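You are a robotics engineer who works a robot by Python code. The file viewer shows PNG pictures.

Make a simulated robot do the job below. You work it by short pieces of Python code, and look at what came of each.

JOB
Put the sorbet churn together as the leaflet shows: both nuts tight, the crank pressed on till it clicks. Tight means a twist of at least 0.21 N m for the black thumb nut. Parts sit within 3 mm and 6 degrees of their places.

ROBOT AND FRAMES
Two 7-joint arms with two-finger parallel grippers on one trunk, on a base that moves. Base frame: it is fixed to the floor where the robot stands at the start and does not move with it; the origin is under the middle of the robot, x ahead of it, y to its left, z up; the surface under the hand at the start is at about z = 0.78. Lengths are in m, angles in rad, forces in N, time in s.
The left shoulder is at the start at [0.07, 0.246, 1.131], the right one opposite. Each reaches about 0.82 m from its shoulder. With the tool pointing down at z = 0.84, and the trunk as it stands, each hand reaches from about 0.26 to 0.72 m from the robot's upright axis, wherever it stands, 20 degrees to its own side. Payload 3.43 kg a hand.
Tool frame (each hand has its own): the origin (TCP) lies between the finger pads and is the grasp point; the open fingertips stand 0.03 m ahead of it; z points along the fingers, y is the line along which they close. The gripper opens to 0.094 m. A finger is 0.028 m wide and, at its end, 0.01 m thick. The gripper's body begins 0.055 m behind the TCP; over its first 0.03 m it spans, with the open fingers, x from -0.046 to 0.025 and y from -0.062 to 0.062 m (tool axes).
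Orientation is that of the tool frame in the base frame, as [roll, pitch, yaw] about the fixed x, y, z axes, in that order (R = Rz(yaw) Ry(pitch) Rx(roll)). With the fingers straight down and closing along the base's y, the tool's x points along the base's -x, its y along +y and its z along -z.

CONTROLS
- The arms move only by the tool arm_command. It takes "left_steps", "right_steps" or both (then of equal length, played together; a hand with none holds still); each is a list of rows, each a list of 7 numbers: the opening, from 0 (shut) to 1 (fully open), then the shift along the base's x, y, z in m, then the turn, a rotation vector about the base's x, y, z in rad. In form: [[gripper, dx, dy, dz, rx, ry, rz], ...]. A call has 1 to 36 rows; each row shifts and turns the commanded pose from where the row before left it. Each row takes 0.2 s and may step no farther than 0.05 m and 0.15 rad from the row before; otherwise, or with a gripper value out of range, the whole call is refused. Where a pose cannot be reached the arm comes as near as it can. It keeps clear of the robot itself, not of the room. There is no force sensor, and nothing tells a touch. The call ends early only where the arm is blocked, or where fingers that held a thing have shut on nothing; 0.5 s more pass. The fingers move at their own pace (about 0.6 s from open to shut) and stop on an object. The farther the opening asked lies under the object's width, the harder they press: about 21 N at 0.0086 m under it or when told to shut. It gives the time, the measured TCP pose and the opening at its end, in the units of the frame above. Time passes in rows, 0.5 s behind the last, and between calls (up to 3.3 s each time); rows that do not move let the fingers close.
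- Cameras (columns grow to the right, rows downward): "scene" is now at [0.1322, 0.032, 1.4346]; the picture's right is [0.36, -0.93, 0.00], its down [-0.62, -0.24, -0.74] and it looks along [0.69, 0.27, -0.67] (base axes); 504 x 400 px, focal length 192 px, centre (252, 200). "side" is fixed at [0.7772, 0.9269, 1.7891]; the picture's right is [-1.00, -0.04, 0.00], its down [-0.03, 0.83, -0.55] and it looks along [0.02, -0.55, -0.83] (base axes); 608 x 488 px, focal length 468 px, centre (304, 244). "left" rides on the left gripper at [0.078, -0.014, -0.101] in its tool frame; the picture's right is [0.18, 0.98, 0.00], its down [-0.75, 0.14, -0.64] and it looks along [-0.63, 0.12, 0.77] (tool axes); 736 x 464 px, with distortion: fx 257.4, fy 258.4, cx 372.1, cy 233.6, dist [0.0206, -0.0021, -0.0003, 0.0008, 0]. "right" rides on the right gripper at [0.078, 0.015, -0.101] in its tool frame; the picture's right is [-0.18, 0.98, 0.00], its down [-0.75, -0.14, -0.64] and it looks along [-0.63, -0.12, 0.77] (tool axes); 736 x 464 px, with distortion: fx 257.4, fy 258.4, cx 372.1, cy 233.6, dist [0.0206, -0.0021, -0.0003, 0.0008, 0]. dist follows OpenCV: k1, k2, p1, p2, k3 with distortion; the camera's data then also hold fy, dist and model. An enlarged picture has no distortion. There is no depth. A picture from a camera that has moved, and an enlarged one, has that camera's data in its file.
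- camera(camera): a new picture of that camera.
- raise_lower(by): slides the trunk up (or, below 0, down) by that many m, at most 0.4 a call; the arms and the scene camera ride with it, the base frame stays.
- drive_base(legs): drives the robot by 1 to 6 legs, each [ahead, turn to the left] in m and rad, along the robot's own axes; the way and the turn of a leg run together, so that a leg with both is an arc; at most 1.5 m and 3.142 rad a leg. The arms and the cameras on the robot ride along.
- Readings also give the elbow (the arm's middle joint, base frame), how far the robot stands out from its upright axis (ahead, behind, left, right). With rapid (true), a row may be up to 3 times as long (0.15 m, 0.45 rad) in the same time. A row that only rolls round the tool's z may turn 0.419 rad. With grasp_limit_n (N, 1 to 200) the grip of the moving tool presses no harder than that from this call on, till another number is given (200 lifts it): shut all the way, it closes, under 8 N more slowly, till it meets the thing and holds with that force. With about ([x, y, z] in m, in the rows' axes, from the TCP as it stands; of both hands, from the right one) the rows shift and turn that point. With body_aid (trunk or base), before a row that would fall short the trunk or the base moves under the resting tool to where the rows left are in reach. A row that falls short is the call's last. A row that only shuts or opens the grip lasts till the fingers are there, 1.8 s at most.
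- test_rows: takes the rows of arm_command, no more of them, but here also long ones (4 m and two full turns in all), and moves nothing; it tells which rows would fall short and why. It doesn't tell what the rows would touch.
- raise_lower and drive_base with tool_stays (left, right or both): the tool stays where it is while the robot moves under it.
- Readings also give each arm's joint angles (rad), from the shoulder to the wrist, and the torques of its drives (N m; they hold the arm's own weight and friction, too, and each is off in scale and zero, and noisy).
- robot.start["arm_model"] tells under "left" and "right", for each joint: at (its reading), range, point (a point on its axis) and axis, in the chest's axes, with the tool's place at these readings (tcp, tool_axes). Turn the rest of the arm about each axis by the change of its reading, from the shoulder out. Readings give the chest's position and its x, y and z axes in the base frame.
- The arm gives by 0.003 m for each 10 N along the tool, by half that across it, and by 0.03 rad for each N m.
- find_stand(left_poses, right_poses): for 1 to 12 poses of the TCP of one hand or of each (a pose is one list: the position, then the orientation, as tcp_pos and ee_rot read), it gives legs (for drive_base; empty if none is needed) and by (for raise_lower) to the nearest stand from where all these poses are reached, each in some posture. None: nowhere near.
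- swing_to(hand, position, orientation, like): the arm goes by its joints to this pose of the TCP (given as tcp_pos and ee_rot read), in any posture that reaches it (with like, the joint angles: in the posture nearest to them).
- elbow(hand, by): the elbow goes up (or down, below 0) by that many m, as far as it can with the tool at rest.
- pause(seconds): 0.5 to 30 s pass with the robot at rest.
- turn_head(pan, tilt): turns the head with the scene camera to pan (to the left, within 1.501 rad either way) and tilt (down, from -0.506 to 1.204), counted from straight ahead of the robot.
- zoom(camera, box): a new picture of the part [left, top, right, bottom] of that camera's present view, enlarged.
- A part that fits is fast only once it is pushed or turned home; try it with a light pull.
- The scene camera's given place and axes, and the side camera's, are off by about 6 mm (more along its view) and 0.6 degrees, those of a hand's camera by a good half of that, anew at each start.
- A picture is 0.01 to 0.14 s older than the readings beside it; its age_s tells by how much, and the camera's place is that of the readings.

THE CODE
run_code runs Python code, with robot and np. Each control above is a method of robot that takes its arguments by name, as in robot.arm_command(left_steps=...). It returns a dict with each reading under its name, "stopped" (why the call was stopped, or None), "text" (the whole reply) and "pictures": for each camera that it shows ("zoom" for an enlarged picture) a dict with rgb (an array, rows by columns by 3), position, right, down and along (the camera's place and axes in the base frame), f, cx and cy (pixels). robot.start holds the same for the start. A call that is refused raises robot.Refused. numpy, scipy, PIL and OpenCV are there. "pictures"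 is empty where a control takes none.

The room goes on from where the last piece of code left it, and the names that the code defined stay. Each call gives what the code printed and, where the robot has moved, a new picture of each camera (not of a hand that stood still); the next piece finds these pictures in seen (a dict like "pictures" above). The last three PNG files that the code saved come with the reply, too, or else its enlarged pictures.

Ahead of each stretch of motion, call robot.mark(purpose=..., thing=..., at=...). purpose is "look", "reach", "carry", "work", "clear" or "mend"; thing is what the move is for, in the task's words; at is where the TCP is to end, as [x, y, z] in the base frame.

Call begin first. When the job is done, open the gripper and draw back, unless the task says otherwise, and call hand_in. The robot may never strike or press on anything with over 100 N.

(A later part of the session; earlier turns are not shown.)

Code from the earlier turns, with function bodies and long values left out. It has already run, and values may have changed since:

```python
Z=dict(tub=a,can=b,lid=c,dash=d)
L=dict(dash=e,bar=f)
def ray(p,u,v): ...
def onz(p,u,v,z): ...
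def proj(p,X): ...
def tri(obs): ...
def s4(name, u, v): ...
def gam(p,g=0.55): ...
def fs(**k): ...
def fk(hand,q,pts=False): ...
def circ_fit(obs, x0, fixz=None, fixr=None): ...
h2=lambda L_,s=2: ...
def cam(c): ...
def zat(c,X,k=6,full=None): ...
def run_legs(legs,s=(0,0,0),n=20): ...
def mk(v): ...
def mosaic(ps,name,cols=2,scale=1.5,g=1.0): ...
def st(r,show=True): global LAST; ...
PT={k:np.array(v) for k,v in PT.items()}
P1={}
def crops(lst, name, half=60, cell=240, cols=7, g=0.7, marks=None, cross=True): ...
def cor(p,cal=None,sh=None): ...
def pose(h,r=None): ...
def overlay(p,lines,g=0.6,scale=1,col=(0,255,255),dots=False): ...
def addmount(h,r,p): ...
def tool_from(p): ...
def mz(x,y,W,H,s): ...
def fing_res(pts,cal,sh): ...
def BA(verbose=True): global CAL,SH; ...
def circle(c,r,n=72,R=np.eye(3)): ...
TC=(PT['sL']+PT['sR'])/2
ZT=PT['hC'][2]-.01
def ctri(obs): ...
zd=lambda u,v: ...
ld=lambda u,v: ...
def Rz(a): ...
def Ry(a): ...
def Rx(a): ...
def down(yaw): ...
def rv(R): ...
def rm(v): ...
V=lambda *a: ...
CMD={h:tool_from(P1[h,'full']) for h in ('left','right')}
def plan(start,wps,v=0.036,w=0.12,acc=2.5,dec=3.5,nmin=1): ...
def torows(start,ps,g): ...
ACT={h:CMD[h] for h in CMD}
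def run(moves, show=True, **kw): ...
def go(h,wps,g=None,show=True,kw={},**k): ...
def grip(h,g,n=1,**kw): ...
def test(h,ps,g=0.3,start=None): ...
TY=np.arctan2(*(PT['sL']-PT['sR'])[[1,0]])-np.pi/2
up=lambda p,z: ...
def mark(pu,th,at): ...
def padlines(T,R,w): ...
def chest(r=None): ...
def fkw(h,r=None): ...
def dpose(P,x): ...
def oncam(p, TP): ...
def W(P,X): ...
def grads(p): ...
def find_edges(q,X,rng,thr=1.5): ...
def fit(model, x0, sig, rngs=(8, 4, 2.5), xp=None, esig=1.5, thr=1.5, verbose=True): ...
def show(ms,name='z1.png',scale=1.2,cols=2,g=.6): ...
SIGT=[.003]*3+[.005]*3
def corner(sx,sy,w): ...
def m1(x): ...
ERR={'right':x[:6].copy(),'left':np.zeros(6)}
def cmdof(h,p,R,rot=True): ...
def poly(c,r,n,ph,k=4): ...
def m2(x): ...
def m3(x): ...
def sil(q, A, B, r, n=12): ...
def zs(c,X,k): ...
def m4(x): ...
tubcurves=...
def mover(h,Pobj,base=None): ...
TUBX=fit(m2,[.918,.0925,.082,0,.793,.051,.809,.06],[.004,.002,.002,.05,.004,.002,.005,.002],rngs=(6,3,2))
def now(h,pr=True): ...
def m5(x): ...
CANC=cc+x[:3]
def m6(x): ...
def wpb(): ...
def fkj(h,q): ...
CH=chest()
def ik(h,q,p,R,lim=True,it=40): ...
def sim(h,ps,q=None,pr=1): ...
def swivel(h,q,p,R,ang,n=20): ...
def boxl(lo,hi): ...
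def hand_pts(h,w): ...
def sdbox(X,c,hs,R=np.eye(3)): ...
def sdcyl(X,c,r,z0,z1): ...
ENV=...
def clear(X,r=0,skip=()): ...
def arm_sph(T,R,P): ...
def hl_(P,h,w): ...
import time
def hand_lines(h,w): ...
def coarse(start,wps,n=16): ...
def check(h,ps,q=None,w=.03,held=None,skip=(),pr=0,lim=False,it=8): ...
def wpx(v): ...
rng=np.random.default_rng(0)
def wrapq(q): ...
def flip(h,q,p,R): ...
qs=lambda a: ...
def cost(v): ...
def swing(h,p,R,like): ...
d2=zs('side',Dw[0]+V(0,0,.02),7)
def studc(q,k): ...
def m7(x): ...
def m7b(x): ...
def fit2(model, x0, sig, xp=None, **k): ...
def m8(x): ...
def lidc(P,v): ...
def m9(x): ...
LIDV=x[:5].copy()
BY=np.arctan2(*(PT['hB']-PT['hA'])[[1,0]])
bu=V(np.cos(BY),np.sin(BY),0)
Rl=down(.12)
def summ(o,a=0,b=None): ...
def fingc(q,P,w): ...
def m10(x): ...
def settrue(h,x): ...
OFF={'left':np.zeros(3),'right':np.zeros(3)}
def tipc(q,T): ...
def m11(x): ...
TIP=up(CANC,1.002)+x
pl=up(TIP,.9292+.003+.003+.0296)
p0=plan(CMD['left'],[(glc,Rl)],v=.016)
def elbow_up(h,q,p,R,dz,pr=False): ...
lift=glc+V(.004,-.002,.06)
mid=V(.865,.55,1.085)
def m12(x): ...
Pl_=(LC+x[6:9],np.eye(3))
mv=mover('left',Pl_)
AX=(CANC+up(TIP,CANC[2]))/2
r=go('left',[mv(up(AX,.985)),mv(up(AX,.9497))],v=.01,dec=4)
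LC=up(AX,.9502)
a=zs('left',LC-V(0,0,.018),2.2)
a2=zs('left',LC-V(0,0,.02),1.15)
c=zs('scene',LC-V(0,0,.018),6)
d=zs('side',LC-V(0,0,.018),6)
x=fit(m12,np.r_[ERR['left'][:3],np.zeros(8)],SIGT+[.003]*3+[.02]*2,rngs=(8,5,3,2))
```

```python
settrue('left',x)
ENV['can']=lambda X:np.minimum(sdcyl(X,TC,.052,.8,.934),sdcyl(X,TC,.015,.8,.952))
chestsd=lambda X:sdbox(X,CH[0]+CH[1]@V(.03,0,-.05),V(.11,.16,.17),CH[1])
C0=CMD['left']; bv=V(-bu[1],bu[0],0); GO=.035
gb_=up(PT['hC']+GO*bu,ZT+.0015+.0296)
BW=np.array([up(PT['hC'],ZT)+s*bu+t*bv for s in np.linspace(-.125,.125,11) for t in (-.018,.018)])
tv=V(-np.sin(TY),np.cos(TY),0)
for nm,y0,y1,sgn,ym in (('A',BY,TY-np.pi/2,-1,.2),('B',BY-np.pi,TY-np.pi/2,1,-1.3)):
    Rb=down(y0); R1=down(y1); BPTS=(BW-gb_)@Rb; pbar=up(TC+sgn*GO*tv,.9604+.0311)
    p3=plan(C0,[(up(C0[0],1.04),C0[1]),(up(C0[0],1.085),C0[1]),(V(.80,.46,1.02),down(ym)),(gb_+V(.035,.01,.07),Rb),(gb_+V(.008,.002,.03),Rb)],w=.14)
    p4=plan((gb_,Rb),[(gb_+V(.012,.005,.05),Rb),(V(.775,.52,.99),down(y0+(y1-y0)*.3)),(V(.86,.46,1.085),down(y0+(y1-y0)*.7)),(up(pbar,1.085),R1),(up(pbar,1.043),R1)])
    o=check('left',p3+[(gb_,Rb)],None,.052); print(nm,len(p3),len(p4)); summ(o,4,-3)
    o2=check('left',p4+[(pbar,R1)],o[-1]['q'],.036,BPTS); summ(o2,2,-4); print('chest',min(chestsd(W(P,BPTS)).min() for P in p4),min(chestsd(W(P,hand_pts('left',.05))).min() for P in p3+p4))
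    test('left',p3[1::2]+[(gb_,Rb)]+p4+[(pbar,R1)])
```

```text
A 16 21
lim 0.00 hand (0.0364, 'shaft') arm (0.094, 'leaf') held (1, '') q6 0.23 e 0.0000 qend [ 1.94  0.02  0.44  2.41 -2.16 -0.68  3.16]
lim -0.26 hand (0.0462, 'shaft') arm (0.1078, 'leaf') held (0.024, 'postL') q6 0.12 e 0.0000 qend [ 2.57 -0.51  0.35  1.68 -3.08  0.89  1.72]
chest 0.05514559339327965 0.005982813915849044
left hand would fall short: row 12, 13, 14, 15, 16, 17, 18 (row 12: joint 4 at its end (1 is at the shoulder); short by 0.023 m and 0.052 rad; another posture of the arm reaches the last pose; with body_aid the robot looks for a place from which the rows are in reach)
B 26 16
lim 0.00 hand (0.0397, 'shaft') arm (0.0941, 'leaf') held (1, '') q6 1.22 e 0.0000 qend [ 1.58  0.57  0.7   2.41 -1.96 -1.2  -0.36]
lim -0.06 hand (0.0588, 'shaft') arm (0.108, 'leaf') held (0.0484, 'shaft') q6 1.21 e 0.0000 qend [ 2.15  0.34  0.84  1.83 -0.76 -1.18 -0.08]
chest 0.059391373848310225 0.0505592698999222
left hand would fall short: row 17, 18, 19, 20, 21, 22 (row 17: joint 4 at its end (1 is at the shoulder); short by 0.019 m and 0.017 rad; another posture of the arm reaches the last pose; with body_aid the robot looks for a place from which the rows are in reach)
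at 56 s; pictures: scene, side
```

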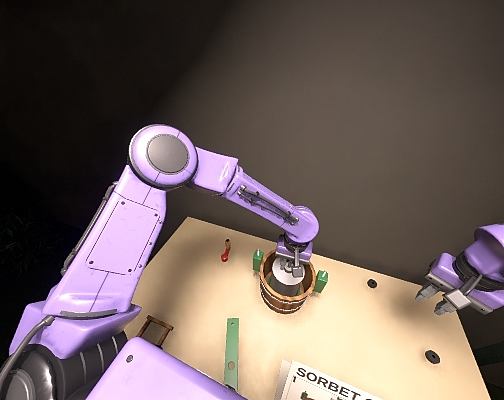

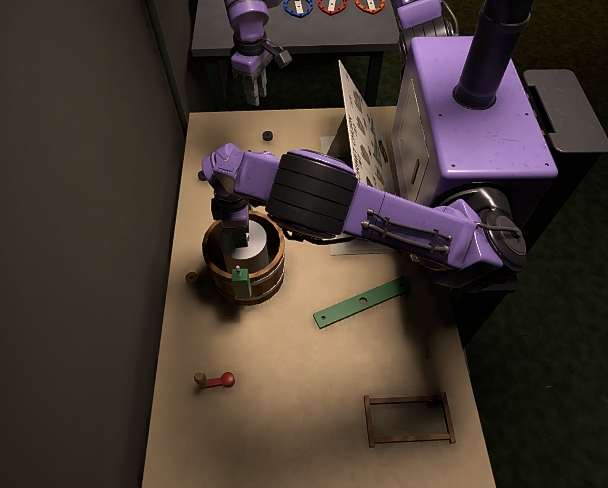

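```python
y0=BY-np.pi; y1=TY-np.pi/2; Rb=down(y0); R1=down(y1)
def optpath(h,start,mk,v0,sg,q0,w,held=None,a=2,b=2,T=15,n=18,skip=(),mh=.03,extra=None):
    def cost(v):
        ps=coarse(start,mk(v),n); o=check(h,ps,q0,w,held,skip,it=3); c=0
        for i,s in enumerate(o):
            c+=300*max(0,.1-s['lim'])**2+5e3*max(0,.04-s['arm'][0])**2
            if a<=i<n-b: c+=2e4*max(0,mh-s['held'][0])**2+2e4*max(0,mh-s['hand'][0])**2
        P=np.array([start[0]]+[p for p,_ in ps]); return c+4*np.linalg.norm(np.diff(P,axis=0),axis=1).sum()+(extra(ps,v) if extra else 0)
    v=np.array(v0,float); best=cost(v); t0=time.time(); s_=1
    while time.time()-t0<T:
        v2=v+s_*np.array(sg)*rng.normal(size=len(v))*(rng.random(len(v))<.6); c=cost(v2)
        if c<best: v,best=v2,c; s_=min(1.5,s_*1.3)
        else: s_=max(.08,s_*.95)
    print('opt',round(best,3),v); return v
hb=gb_+V(.022,.008,.028)
mk3=lambda v:[(up(C0[0],1.03),C0[1]),(up(C0[0],1.085),down(-.05)),(v[:3],down(-1.1)),(v[3:6],down(-2.35)),(hb,Rb)]
v3=optpath('left',C0,mk3,[.83,.47,1.04,.79,.48,.88],[.02]*6,LAST['left_joint angles'],.052,a=6,b=2)
p3=plan(C0,mk3(v3),w=.14); o=check('left',p3+[(gb_,Rb)],None,.052,pr=2)
mk4=lambda v:[(gb_+V(.022,.008,.035),Rb),(v[:3],down(y0+.15)),(v[3:6],down(y0+.65)),(up(pbar,1.085),R1),(up(pbar,1.043),R1)]
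v4=optpath('left',(gb_,Rb),mk4,[.80,.53,.89,.85,.52,1.08],[.02]*6,o[-1]['q'],.036,BPTS,a=3,b=3)
p4=plan((gb_,Rb),mk4(v4)); o2=check('left',p4+[(pbar,R1)],o[-1]['q'],.036,BPTS,pr=2); print(min(chestsd(W(P,BPTS)).min() for P in p4))
r=test('left',p3[1::2]+[(gb_,Rb)]+p4+[(pbar,R1)])
```

```text
opt 2.001 [0.7948 0.4415 0.9644 0.7565 0.4347 0.865 ]
0 [0.934 0.36  0.978] [ 2.21  0.13  0.74  1.75 -0.62 -1.02  1.43] elb [0.78 0.58 1.37] 0.000 lim 0.53 (0.0104, 'can') (0.0606, 'shaft') 
2 [0.934 0.36  1.038] [ 2.31  0.18  0.81  1.76 -0.5  -1.18  1.4 ] elb [0.76 0.6  1.39] 0.000 lim 0.59 (0.0216, 'shaft') (0.1211, 'shaft') 
4 [0.917 0.371 1.063] [ 2.35  0.28  0.87  1.84 -0.52 -1.25  1.23] elb [0.75 0.62 1.4 ] 0.000 lim 0.62 (0.0341, 'shaft') (0.1465, 'shaft') 
6 [0.883 0.39  1.04 ] [ 2.33  0.38  0.87  2.01 -0.67 -1.21  1.05] elb [0.74 0.65 1.39] 0.000 lim 0.50 (0.0448, 'shaft') (0.1316, 'shaft') 
8 [0.848 0.41  1.01 ] [ 2.29  0.48  0.85  2.17 -0.84 -1.16  0.89] elb [0.74 0.68 1.37] 0.000 lim 0.34 (0.0416, 'postL') (0.1227, 'shaft') 
10 [0.819 0.425 0.981] [ 2.24  0.54  0.82  2.29 -1.01 -1.13  0.71] elb [0.74 0.69 1.36] 0.000 lim 0.23 (0.0346, 'tub') (0.1183, 'postL') 
12 [0.798 0.434 0.955] [ 2.17  0.58  0.8   2.35 -1.17 -1.11  0.53] elb [0.75 0.7  1.34] 0.000 lim 0.16 (0.0281, 'tub') (0.1146, 'postL') 
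14 [0.783 0.438 0.931] [ 2.09  0.59  0.78  2.38 -1.3  -1.1   0.34] elb [0.75 0.71 1.32] 0.000 lim 0.13 (0.0332, 'tub') (0.1148, 'postL') 
16 [0.773 0.438 0.908] [ 2.01  0.58  0.77  2.38 -1.41 -1.09  0.14] elb [0.76 0.71 1.3 ] 0.000 lim 0.13 (0.0412, 'tub') (0.1028, 'tub') 
18 [0.761 0.438 0.887] [ 1.94  0.56  0.75  2.38 -1.52 -1.08 -0.07] elb [0.77 0.7  1.28] 0.000 lim 0.13 (0.0497, 'tub') (0.0934, 'tub') 
20 [0.744 0.441 0.865] [ 1.88  0.55  0.71  2.4  -1.65 -1.07 -0.26] elb [0.78 0.7  1.27] 0.000 lim 0.12 (0.0546, 'table') (0.0935, 'tub') 
22 [0.722 0.448 0.846] [ 1.82  0.54  0.65  2.43 -1.79 -1.06 -0.4 ] elb [0.78 0.7  1.25] 0.000 lim 0.09 (0.0358, 'table') (0.0944, 'leaf') 
24 [0.71  0.452 0.84 ] [ 1.8   0.53  0.63  2.44 -1.85 -1.06 -0.44] elb [0.78 0.7  1.25] 0.000 lim 0.07 (0.0291, 'table') (0.0973, 'leaf') 
25 [0.688 0.444 0.812] [ 1.67  0.47  0.62  2.41 -1.98 -1.1  -0.3 ] elb [0.79 0.68 1.22] 0.000 lim 0.11 (0.0011, 'table') (0.0903, 'leaf') 
opt 1.706 [0.7811 0.438  0.8539 0.7949 0.4369 0.9915]
0 [0.695 0.446 0.82 ] [ 1.71  0.49  0.62  2.42 -1.94 -1.09 -0.34] elb [0.79 0.69 1.23] 0.000 lim 0.09 (0.0099, 'table') (0.0918, 'leaf') (0.0088, 'table')
2 [0.743 0.446 0.85 ] [ 1.86  0.52  0.66  2.38 -1.71 -1.02 -0.5 ] elb [0.78 0.69 1.26] 0.000 lim 0.14 (0.0394, 'table') (0.0888, 'tub') (0.0383, 'table')
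4 [0.782 0.438 0.891] [ 1.98  0.54  0.74  2.33 -1.45 -1.04 -0.48] elb [0.77 0.7  1.29] 0.000 lim 0.18 (0.0351, 'tub') (0.0842, 'tub') (0.0529, 'tub')
6 [0.794 0.436 0.951] [ 2.16  0.59  0.79  2.37 -1.19 -1.11 -0.36] elb [0.75 0.71 1.33] 0.000 lim 0.15 (0.0373, 'tub') (0.1157, 'postL') (0.0349, 'prop')
8 [0.823 0.428 1.003] [ 2.28  0.59  0.86  2.29 -0.93 -1.19 -0.27] elb [0.73 0.7  1.36] 0.000 lim 0.23 (0.0549, 'tub') (0.1323, 'postL') (0.0335, 'prop')
10 [0.873 0.413 1.045] [ 2.32  0.51  0.9   2.09 -0.72 -1.28 -0.19] elb [0.73 0.68 1.38] 0.000 lim 0.43 (0.0463, 'shaft') (0.1441, 'shaft') (0.0325, 'postL')
12 [0.923 0.398 1.061] [ 2.29  0.4   0.9   1.87 -0.6  -1.33 -0.1 ] elb [0.75 0.65 1.38] 0.000 lim 0.65 (0.0359, 'shaft') (0.1475, 'shaft') (0.0286, 'shaft')
14 [0.93  0.396 1.043] [ 2.25  0.37  0.88  1.84 -0.64 -1.29 -0.09] elb [0.76 0.65 1.37] 0.000 lim 0.68 (0.0252, 'shaft') (0.1287, 'shaft') (0.0161, 'shaft')
15 [0.93  0.396 0.992] [ 2.16  0.34  0.84  1.83 -0.76 -1.17 -0.09] elb [0.77 0.64 1.35] 0.000 lim 0.68 (0.0158, 'can') (0.0784, 'shaft') (0.003, 'postL')
0.10219000891247301
every row is in reach
at 56 s; pictures: scene, side
```

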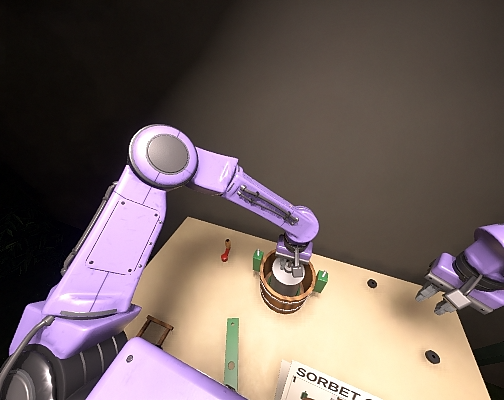

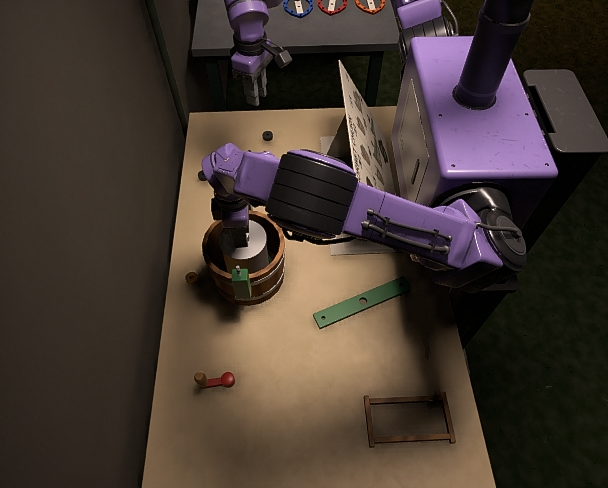

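```python
mark('clear','lid',up(C0[0],1.04))
r=grip('left',.56)
mark('reach','green bar',gb_)
r=run({'left':(p3,.56)})
def barc(P,holes=(1,1,1)):
    o=[W(P,circle([s,0,0],r_,24)) for s,r_,k in ((-.104,.005,holes[0]),(0,.0098,holes[1]),(.104,.005,holes[2])) if k]
    o+=[W(P,np.linspace([-.12,t,0],[.12,t,0],25)) for t in (-BARW,BARW)]+[W(P,np.linspace([s,-.015,0],[s,.015,0],6)) for s in (-BARL,BARL)]
    return o
def m13(x):
    global BARW,BARL
    BARW,BARL=x[0],x[1]; return [(cor(p),t) for p in (Z['bar'],L['bar'],P1['scene','hB']) for t in barc((PT['hC'],Rz(BY)))]
x=fit(m13,[.018,.124],[.002,.003],rngs=(8,4,2)); m13(x)
a=zs('left',PT['hC']+.055*bu,1.45)
def m14(x):
    TP={'left':dpose(ACT['left'],x)}; return [(oncam(a,TP),t) for t in barc((PT['hC'],Rz(BY)),(0,1,1))]
x=fit(m14,np.zeros(6),SIGT,rngs=(12,6,3,2)); xb=x
c=zs('scene',LC,6); d=zs('side',LC,6)
def m15(x):
    P=dpose((LC,np.eye(3)),np.r_[x[:5],0]); l=lidc(P,LIDV); T=up(CANC,1.001)+x[5:8]
    return [(cor(p),t) for p in (c,d) for t in l[1:4]]+tipc(cor(c),T)+tipc(cor(d),T)
x=fit(m15,np.zeros(8),[.003]*3+[.02]*2+[.002]*3,rngs=(4,2)); print('lid',LC+x[:3]-CANC,'tip',up(CANC,1.001)+x[5:8]); TIP=up(CANC,1.001)+x[5:8]
show(m14(xb)+m15(x),scale=1.25)
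```

```text
left n 1 t 57.0 at [0.9355 0.3597 0.967 ] err mm [ 1.2 -0.5  0.6] rot [0.002 0.001 0.004] w 0.0522
   q [ 2.192  0.117  0.733  1.749 -0.63  -1.004  1.433] tq [14.53  3.32  5.89 -3.09 -0.03 -0.07 -0.06] elbow [0.783  0.5796 1.36  ] chest 1.2104
left n 25 t 62.4 at [0.7124 0.453  0.84  ] err mm [1.9 0.6 0.5] rot [-0.001  0.    -0.001] w 0.0522
   q [ 1.805  0.541  0.63   2.44  -1.843 -1.063 -0.45 ] tq [ 9.2   0.35  4.85  3.43 -0.02 -0.17 -0.02] elbow [0.7815 0.6998 1.248 ] chest 1.2096
x(e-3) [ 18.8 122. ] 
  sd [0.09 0.19]
   side:21/25~0.5 side:20/25~0.5 side:25/25~0.2 side:25/25~0.1 side:25/25~0.2 side:6/6~0.1 side:6/6~1.1 left:22/25~0.4 left:23/25~0.5 left:25/25~0.5 left:25/25~0.2 left:16/25~0.2 left:6/6~0.1 left:6/6~0.2 scene:0/25~0.0 scene:0/25~0.0 scene:25/25~0.5 scene:11/25~1.3 scene:11/25~0.6 scene:0/6~0.0 scene:6/6~0.3
x(e-3) [ 2.   0.6 -1.4 -0.4  0.9  2.6] 
  sd [0.27 0.29 0.66 4.93 4.73 2.2 ]
   left:24/25~0.7 left:20/25~0.3 left:17/25~0.2 left:15/25~0.5 left:0/6~0.0 left:6/6~1.1
x(e-3) [-0.  -0.   1.5 -1.6  1.8 -0.3 -0.6 -0.5] 
  sd [0.11 0.11 0.19 3.34 3.85 0.14 0.16 0.37]
   scene:25/37~0.2 scene:21/37~0.3 scene:73/73~0.3 side:22/37~0.2 side:20/37~0.2 side:72/73~0.2 scene:13/17~0.5 scene:6/6~0.4 scene:6/6~0.4 scene:6/6~0.3 scene:6/6~0.1 side:17/17~0.3 side:6/6~0.6 side:6/6~0.9 side:6/6~0.1 side:6/6~0.4
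lid [-0.0001 -0.0004  0.0225] tip [0.9332 0.36   1.0005]
at 62 s; pictures: scene, left, side, z1.png
```

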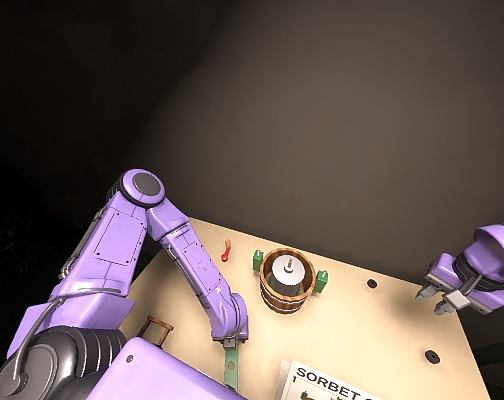

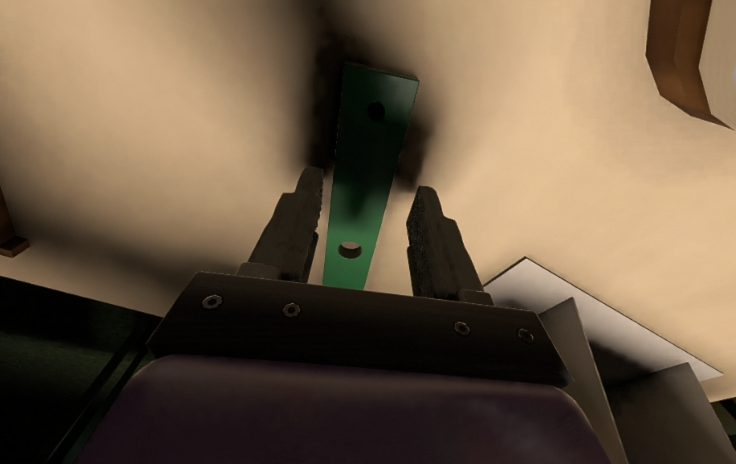

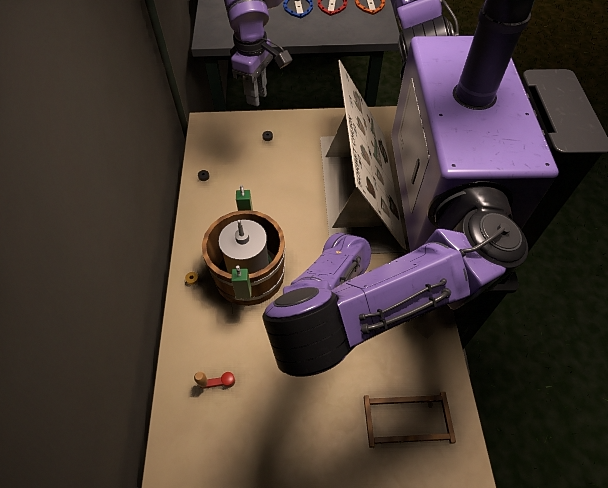

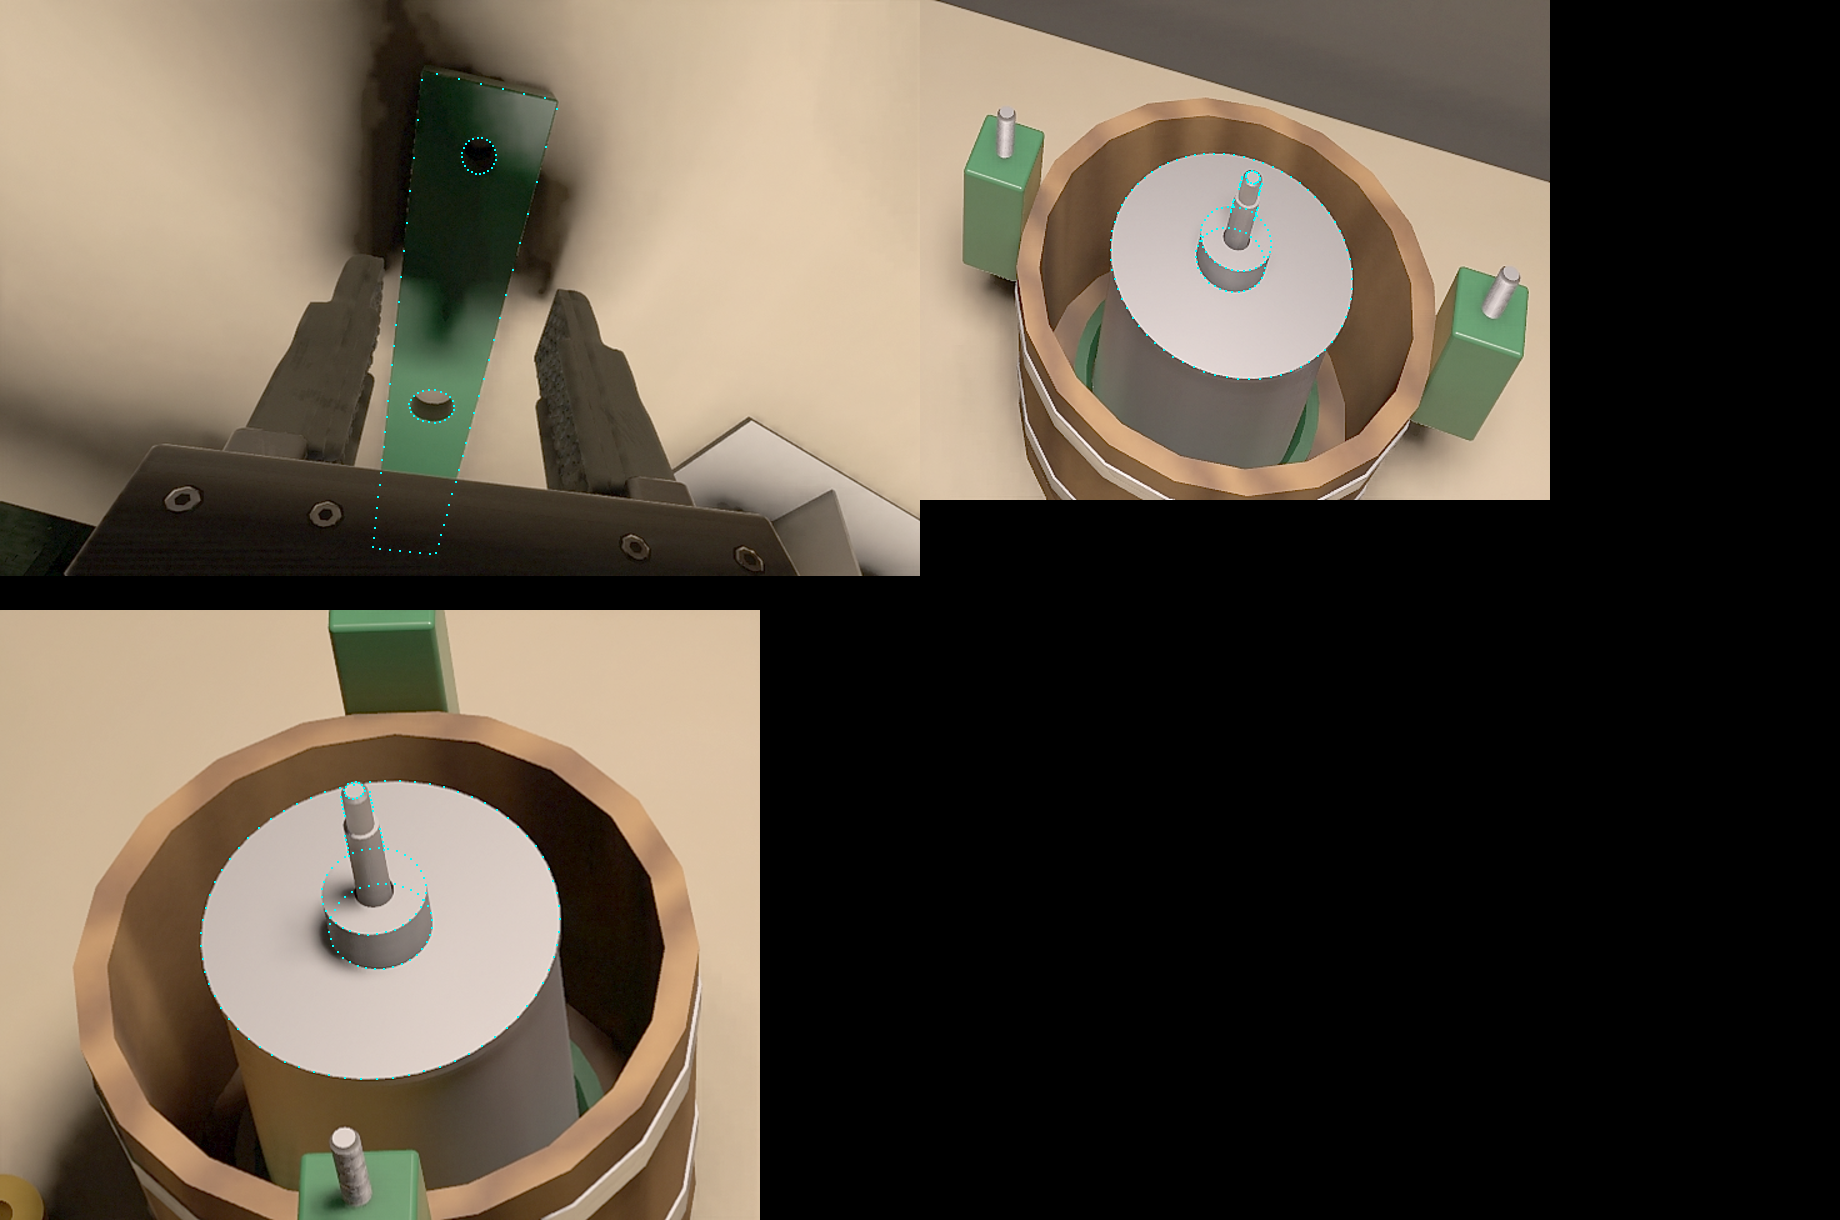

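```python
settrue('left',xb); print(OFF)
gbc=gb_-OFF['left']*[1,1,1]-V(0,0,.0003)
r=go('left',[(gbc+V(.004,.0015,.012),Rb),(gbc,Rb)],v=.014)
r=grip('left',0.0); assert .033<r['left_gripper_width']<.041
mark('carry','green bar',pbar)
wp=mk4(v4+V(.005,.015,0,.008,.015,.01)); wp[-1]=(up(pbar,1.043)-V(.001,.0005,0),R1)
p4=plan(CMD['left'],wp,v=.03,dec=4.5); o2=check('left',p4,None,.036,BPTS); summ(o2,2,-4); t=test('left',p4); assert 'every row' in t['text']
r=run({'left':(p4,0.0)})
BC=up(TC,1.043-.0211-.001); RB=Rz(TY+np.pi/2)
def barpics():
    global a,a2,c,d,c2,d2
    a=zs('left',BC+.055*tv,1.3); a2=zs('left',BC+.104*tv,4); c=zs('scene',BC+.06*tv,6); c2=zs('scene',BC-.06*tv,6); d=zs('side',BC-.05*tv,6); d2=zs('side',BC+.08*tv,6)
barpics()
def m16(x):
    TP={'left':dpose(ACT['left'],x)}; qa=oncam(a,TP); q2=oncam(a2,TP); P=dpose((BC,RB),x[6:12])
    return [(qa,t) for t in barc(P,(0,1,1))]+[(q2,t) for t in barc(P,(0,0,1))]+[(qa,t) for t in tubcurves(TUBX)[:2]]+[(qa,circle(up(AX,.9337),.052))]+[(cor(p),t) for p in (c,c2,d,d2) for t in barc(P,(1,0,1))]
x=fit(m16,np.zeros(12),SIGT+[.003]*3+[.02]*3,rngs=(14,8,5,3,2)); show(m16(x),scale=.85,cols=3); print(BC+x[6:9]-TC)
```

```text
{'left': array([ 0.0039,  0.0011, -0.0009]), 'right': array([0., 0., 0.])}
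left n 6 t 64.0 at [0.6852 0.4435 0.8126] err mm [0.6 0.1 0.5] rot [-0.001  0.002  0.002] w 0.0522
   q [ 1.672  0.466  0.621  2.417 -1.977 -1.103 -0.288] tq [ 8.93 -0.32  5.    3.98 -0.04 -0.28 -0.04] elbow [0.7926 0.6826 1.2116] chest 1.2096
left n 1 t 64.9 at [0.6848 0.444  0.8127] err mm [0.2 0.7 0.6] rot [0.    0.003 0.003] w 0.0374
   q [ 1.674  0.468  0.62   2.417 -1.976 -1.103 -0.288] tq [ 9.1  -0.47  4.55  3.94  0.09 -0.27 -0.1 ] elbow [0.7926 0.6826 1.2116] chest 1.2096
lim 0.11 hand (0.0326, 'tub') arm (0.0775, 'tub') held (0.0345, 'shaft') q6 1.00 e 0.0000 qend [ 2.28  0.35  0.86  1.84 -0.62 -1.26 -0.11]
every row is in reach
left n 17 t 68.9 at [0.9299 0.3947 1.043 ] err mm [ 0.4 -0.6 -0. ] rot [-0.001 -0.    -0.002] w 0.0374
   q [ 2.271  0.358  0.867  1.841 -0.621 -1.271 -0.105] tq [14.03  2.21  7.95 -3.63 -0.01 -0.02 -0.1 ] elbow [0.7488 0.6433 1.374 ] chest 1.2105
x(e-3) [ 0.2  1.7 -2.   3.6  5.6 -1.  -0.3  2.4 -1.3 10.6 -5.   0.6] 
  sd [0.19 0.13 0.29 1.7  2.04 2.04 0.15 0.11 0.26 2.28 7.91 1.46]
   left:20/25~0.8 left:24/25~0.3 left:14/25~0.2 left:11/25~0.6 left:0/6~0.0 left:0/6~0.0 left:21/25~0.5 left:4/25~0.4 left:2/25~1.5 left:0/6~0.0 left:0/6~0.0 left:43/80~0.2 left:44/80~0.3 left:26/73~0.5 scene:0/25~0.0 scene:22/25~0.3 scene:13/25~0.3 scene:19/25~0.2 scene:0/6~0.0 scene:6/6~0.3 scene:23/25~0.3 scene:0/25~0.0 scene:13/25~0.3 scene:18/25~0.0 scene:6/6~0.2 scene:0/6~0.0 side:3/25~1.0 side:0/25~0.0 side:9/25~0.5 side:4/25~0.4 side:0/6~0.0 side:0/6~0.0 side:0/25~0.0 side:25/25~0.2 side:12/25~0.3 side:9/25~0.3 side:0/6~0.0 side:6/6~0.2
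[-0.0003  0.0024  0.0289]
at 69 s; pictures: scene, left, side, z1.png
```

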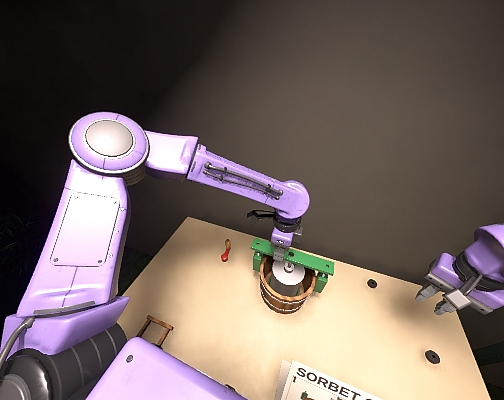

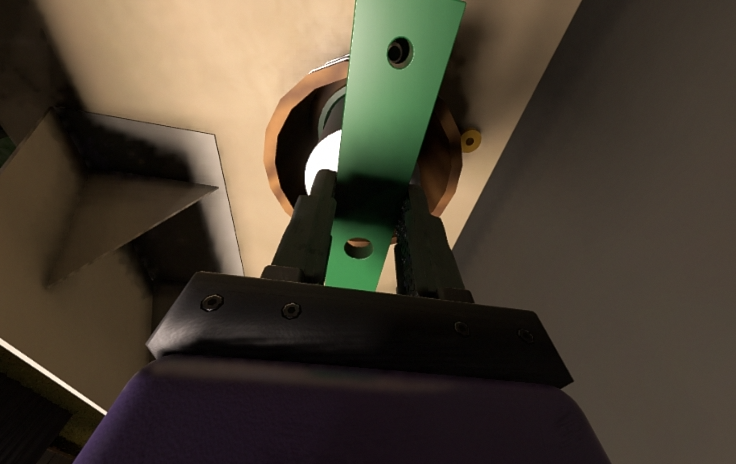

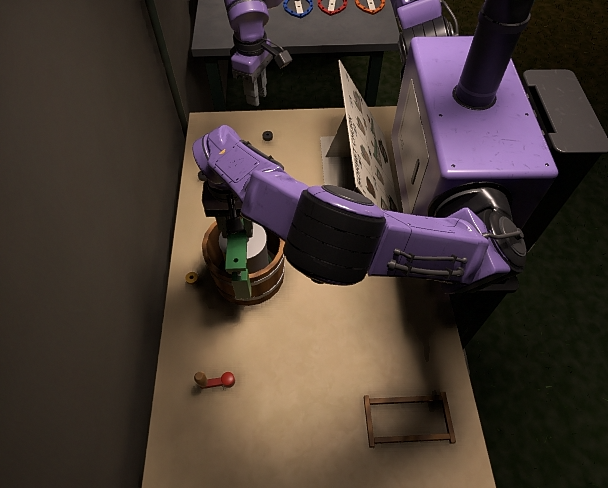

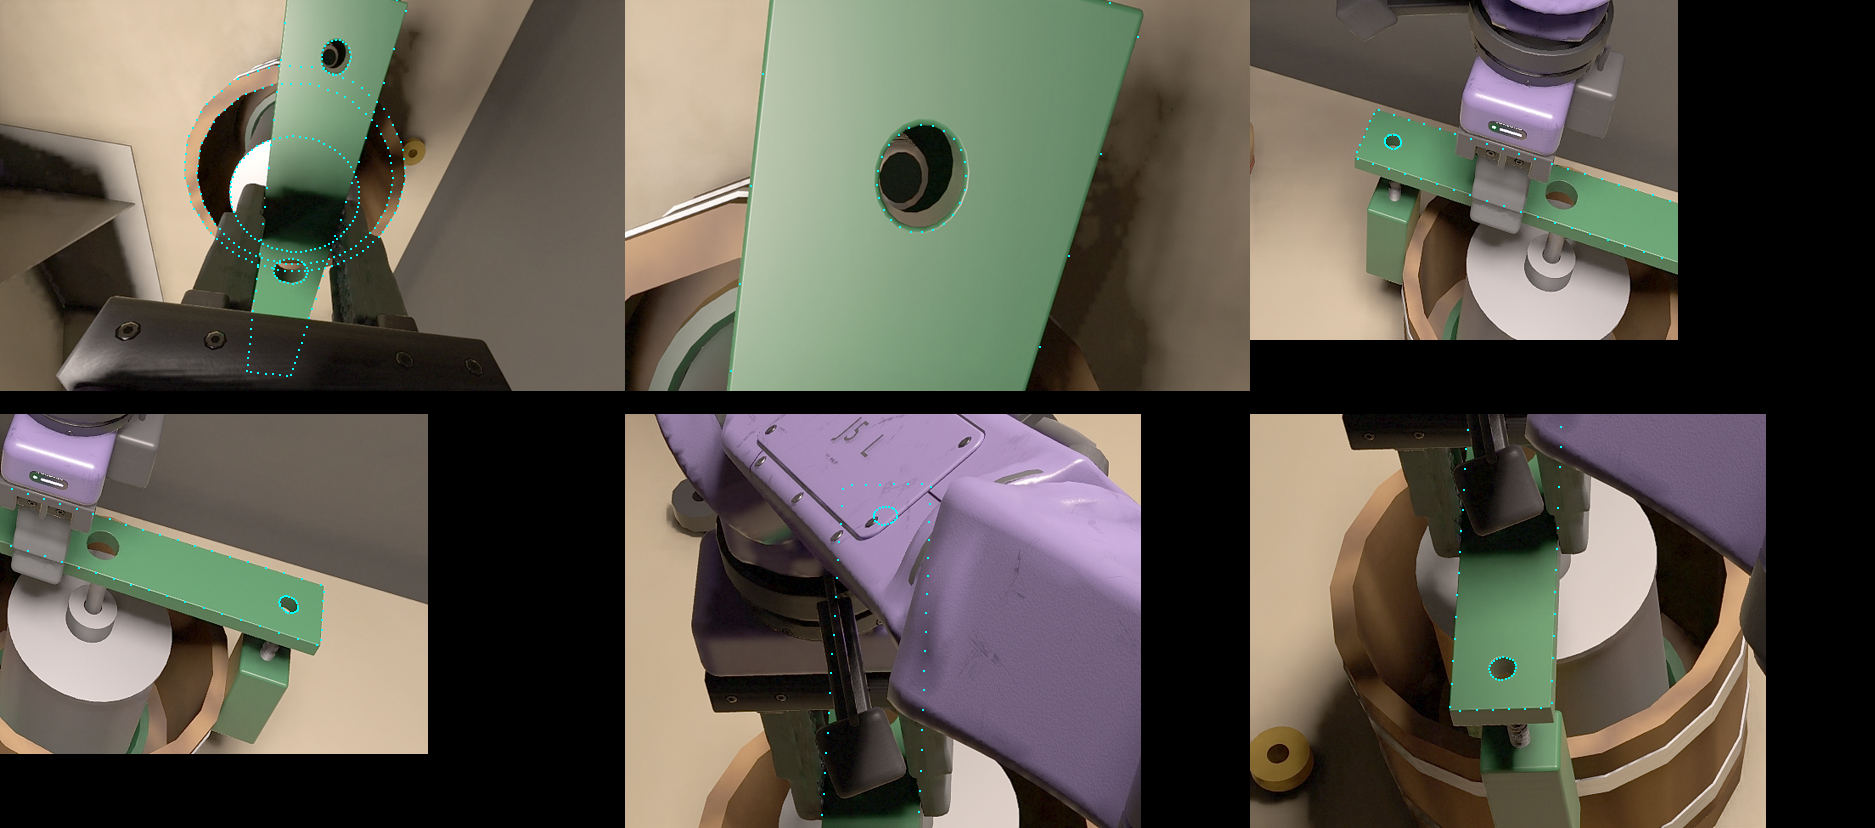

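```python
def m17(x):
    TP={'left':dpose(ACT['left'],x)}; q2=oncam(a2,TP); return [m for m in m16(x) if m[0]['rgb'] is not d['rgb']]+[(q2,circle(PT['sL'],.0029,24))]
x=fit(m17,x,SIGT+[.003]*3+[.02]*3,rngs=(5,3,2),xp=np.zeros(12)); print(BC+x[6:9]-TC)
settrue('left',x); Pb=dpose((BC,RB),x[6:12]*[1,1,1,1,0,1]); mv=mover('left',Pb)
r=go('left',[mv(up(TC,1.012),RB),mv(up(TC,1.0035),RB)],v=.008,dec=2.5)
BC=up(TC,1.0035); barpics()
x=fit(m17,np.r_[ERR['left'],np.zeros(6)],SIGT+[.003]*3+[.02]*3,rngs=(8,5,3,2),xp=np.zeros(12)); show(m17(x),scale=.85,cols=3)
Pb=dpose((BC,RB),x[6:12]); print(W(Pb,[[.104,0,0]])-PT['sL'],W(Pb,[[-.104,0,0]])-PT['sR'])
```

```text
x(e-3) [ 0.3  1.6 -2.1  3.3  6.2 -0.9 -0.3  2.3 -1.4 10.4 -4.3  0.9] 
  sd [0.21 0.1  0.3  1.74 2.13 1.86 0.2  0.09 0.32 2.83 7.98 1.81]
   left:20/25~0.9 left:24/25~0.2 left:14/25~0.2 left:11/25~0.5 left:0/6~0.0 left:0/6~0.0 left:19/25~0.4 left:4/25~0.3 left:1/25~1.9 left:0/6~0.0 left:0/6~0.0 left:44/80~0.2 left:44/80~0.3 left:26/73~0.5 scene:0/25~0.0 scene:22/25~0.1 scene:13/25~0.3 scene:19/25~0.2 scene:0/6~0.0 scene:6/6~0.1 scene:23/25~0.3 scene:0/25~0.0 scene:13/25~0.3 scene:18/25~0.0 scene:6/6~0.5 scene:0/6~0.0 side:0/25~0.0 side:25/25~0.3 side:12/25~0.4 side:10/25~0.4 side:0/6~0.0 side:6/6~0.1 left:19/25~0.5
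[-0.0003  0.0023  0.0288]
left n 5 t 70.4 at [0.9302 0.3937 1.025 ] err mm [ 0.4  0.4 -1.6] rot [ 0.006 -0.004 -0.003] w 0.0374
   q [ 2.244  0.346  0.852  1.845 -0.661 -1.222 -0.108] tq [14.19  1.35  7.97 -4.06  0.06 -0.02 -0.07] elbow [0.7614 0.642  1.3683] chest 1.2105
x(e-3) [ 0.3  1.4 -0.1 -0.7  5.4  0.8  0.1  0.9  0.4  2.1 -6.3  1.2] 
  sd [0.21 0.1  0.28 1.87 2.37 2.01 0.19 0.08 0.31 2.82 7.89 1.78]
   left:21/25~0.9 left:24/25~0.3 left:13/25~0.3 left:10/25~0.6 left:0/6~0.0 left:0/6~0.0 left:19/25~0.4 left:4/25~0.2 left:2/25~1.3 left:0/6~0.0 left:0/6~0.0 left:45/80~0.1 left:39/80~0.4 left:22/73~0.3 scene:0/25~0.0 scene:22/25~0.3 scene:17/25~0.2 scene:16/25~0.0 scene:0/6~0.0 scene:6/6~0.3 scene:23/25~0.4 scene:0/25~0.0 scene:18/25~0.2 scene:15/25~0.0 scene:6/6~0.2 scene:0/6~0.0 side:0/25~0.0 side:22/25~0.4 side:11/25~0.3 side:10/25~0.4 side:0/6~0.0 side:6/6~0.2 left:17/25~0.7
[[-0.      0.0013  0.0133]] [[0.0003 0.0006 0.013 ]]
at 70 s; pictures: scene, left, side, z1.png
```

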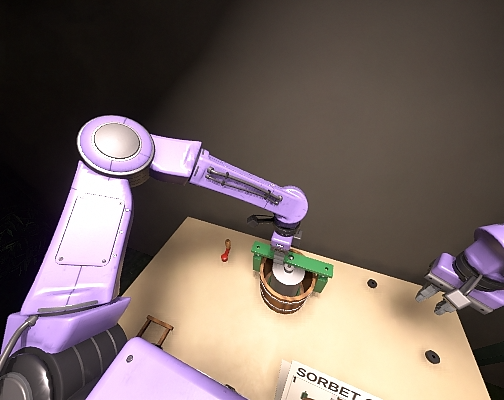

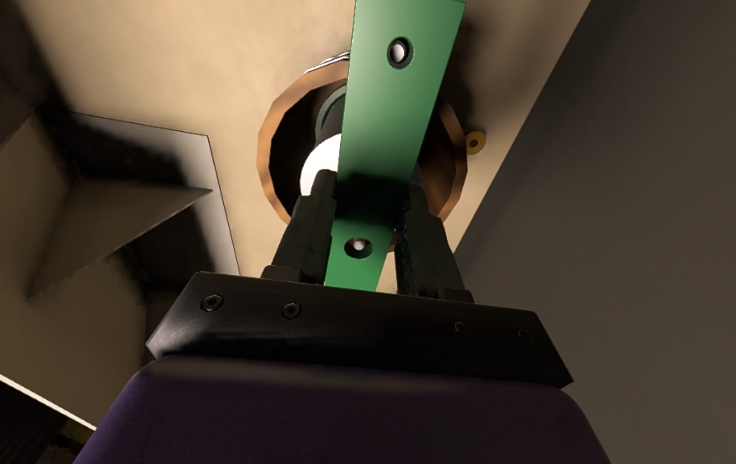

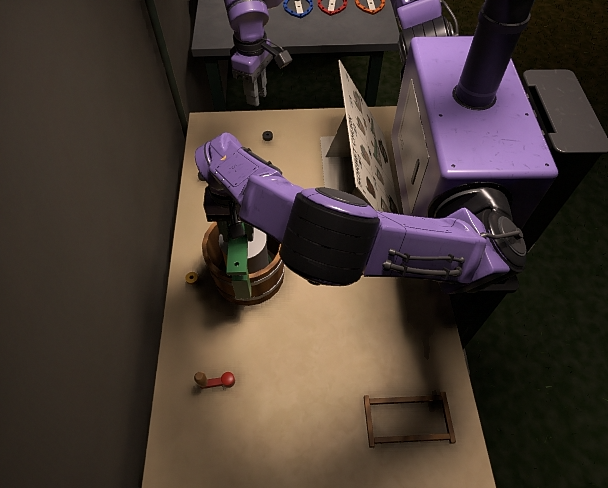

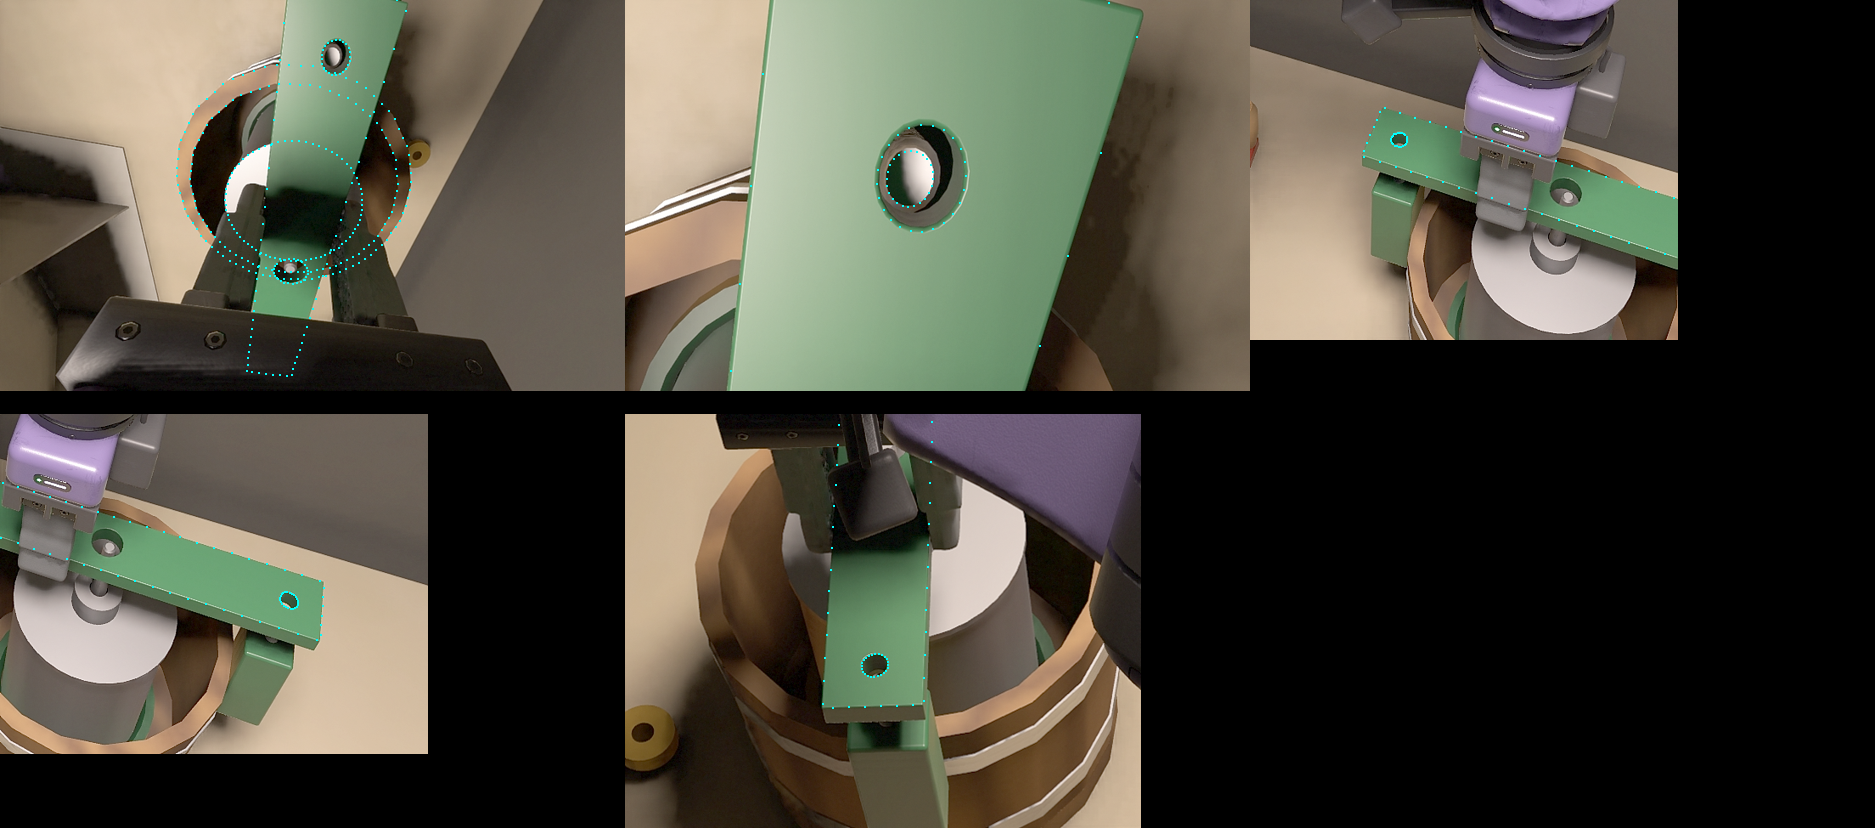

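```python
settrue('left',x); Pb=(BC+x[6:9],RB); mv=mover('left',Pb)
r=run({'left':([mv(up(TC,z),RB) for z in (1.003,1.001,.998,.994,.990)],0.0)})
ez=ACT['left'][0][2]-CMD['left'][0][2]
BC=up(TC,.990); barpics()
x=fit(m17,np.r_[ERR['left'],np.zeros(6)],SIGT+[.003]*3+[.02]*3,rngs=(8,5,3,2),xp=np.zeros(12))
Pb=dpose((BC,RB),x[6:12]); print(W(Pb,[[.104,0,0]])-PT['sL'],W(Pb,[[-.104,0,0]])-PT['sR'])
if abs(x[8])<.002 and abs(x[9])<.012 and ez<.0025:
    mv=mover('left',(BC+x[6:9]*[.7,.7,1],RB))
    r=go('left',[mv(up(TC,.9700),RB)],v=.007,acc=1.5,dec=3)
    BC=up(TC,.9705); barpics()
    x=fit(m17,np.r_[ERR['left'],np.zeros(6)],SIGT+[.003]*3+[.02]*3,rngs=(8,5,3,2),xp=np.zeros(12))
    Pb=dpose((BC,RB),x[6:12]); print(W(Pb,[[.104,0,0]])-PT['sL'],W(Pb,[[-.104,0,0]])-PT['sR'])
show(m17(x),scale=.85,cols=3)
```

```text
left n 5 t 71.8 at [0.9303 0.3908 1.0121] err mm [ 0.7 -1.6 -0.6] rot [ 0.005 -0.003 -0.002] w 0.0374
   q [ 2.204  0.344  0.859  1.841 -0.703 -1.208 -0.089] tq [15.17  1.34  7.74 -3.42  0.15 -0.02 -0.11] elbow [0.7639 0.6368 1.3606] chest 1.2103
x(e-3) [ 0.4  2.1 -0.6  1.3  4.6  0.7  0.2 -0.9  0.9  1.1 -5.1  0.4] 
  sd [0.19 0.08 0.26 1.82 2.39 2.04 0.19 0.08 0.32 2.93 8.13 1.83]
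   left:19/25~0.9 left:25/25~0.3 left:14/25~0.3 left:11/25~0.4 left:2/6~1.1 left:0/6~0.0 left:17/25~0.9 left:4/25~0.2 left:0/25~0.0 left:0/6~0.0 left:0/6~0.0 left:47/80~0.0 left:40/80~0.3 left:26/73~0.5 scene:0/25~0.0 scene:19/25~0.3 scene:18/25~0.3 scene:16/25~0.0 scene:0/6~0.0 scene:6/6~0.5 scene:20/25~0.3 scene:0/25~0.0 scene:19/25~0.3 scene:16/25~0.0 scene:6/6~0.1 scene:0/6~0.0 side:0/25~0.0 side:24/25~0.3 side:10/25~0.2 side:7/25~0.4 side:0/6~0.0 side:6/6~0.3 left:13/25~0.2
[[ 0.0001 -0.0006  0.0003]] [[ 0.0003 -0.0013  0.0002]]
left n 5 t 73.1 at [0.9304 0.393  0.9953] err mm [ 0.9 -0.   3.5] rot [ 0.007 -0.003 -0.003] w 0.0374
   q [ 2.176  0.33   0.836  1.836 -0.742 -1.164 -0.098] tq [13.36  1.85  5.58 -2.04 -0.02 -0.31 -0.09] elbow [0.7694 0.6356 1.3532] chest 1.21
x(e-3) [ 0.8  0.8 -2.1 -0.   4.4 -0.7  0.6 -0.3  2.   4.2 -9.9 -1.7] 
  sd [0.15 0.07 0.22 1.53 2.28 1.91 0.17 0.08 0.29 2.84 8.58 1.76]
   left:22/25~0.6 left:17/25~0.7 left:16/25~0.2 left:11/25~0.5 left:3/6~0.3 left:0/6~0.0 left:11/25~0.7 left:4/25~0.6 left:3/25~0.2 left:0/6~0.0 left:0/6~0.0 left:47/80~0.1 left:42/80~0.2 left:30/73~0.6 scene:0/25~0.0 scene:11/25~0.5 scene:12/25~0.1 scene:16/25~0.2 scene:0/6~0.0 scene:6/6~0.0 scene:12/25~0.5 scene:0/25~0.0 scene:13/25~0.0 scene:16/25~0.0 scene:6/6~0.5 scene:0/6~0.0 side:0/25~0.0 side:15/25~0.6 side:10/25~0.3 side:7/25~0.4 side:0/6~0.0 side:6/6~0.1 left:13/25~0.8
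[[ 0.0007  0.     -0.0179]] [[ 0.0004 -0.0007 -0.0186]]
at 73 s; pictures: scene, left, side, z1.png
```

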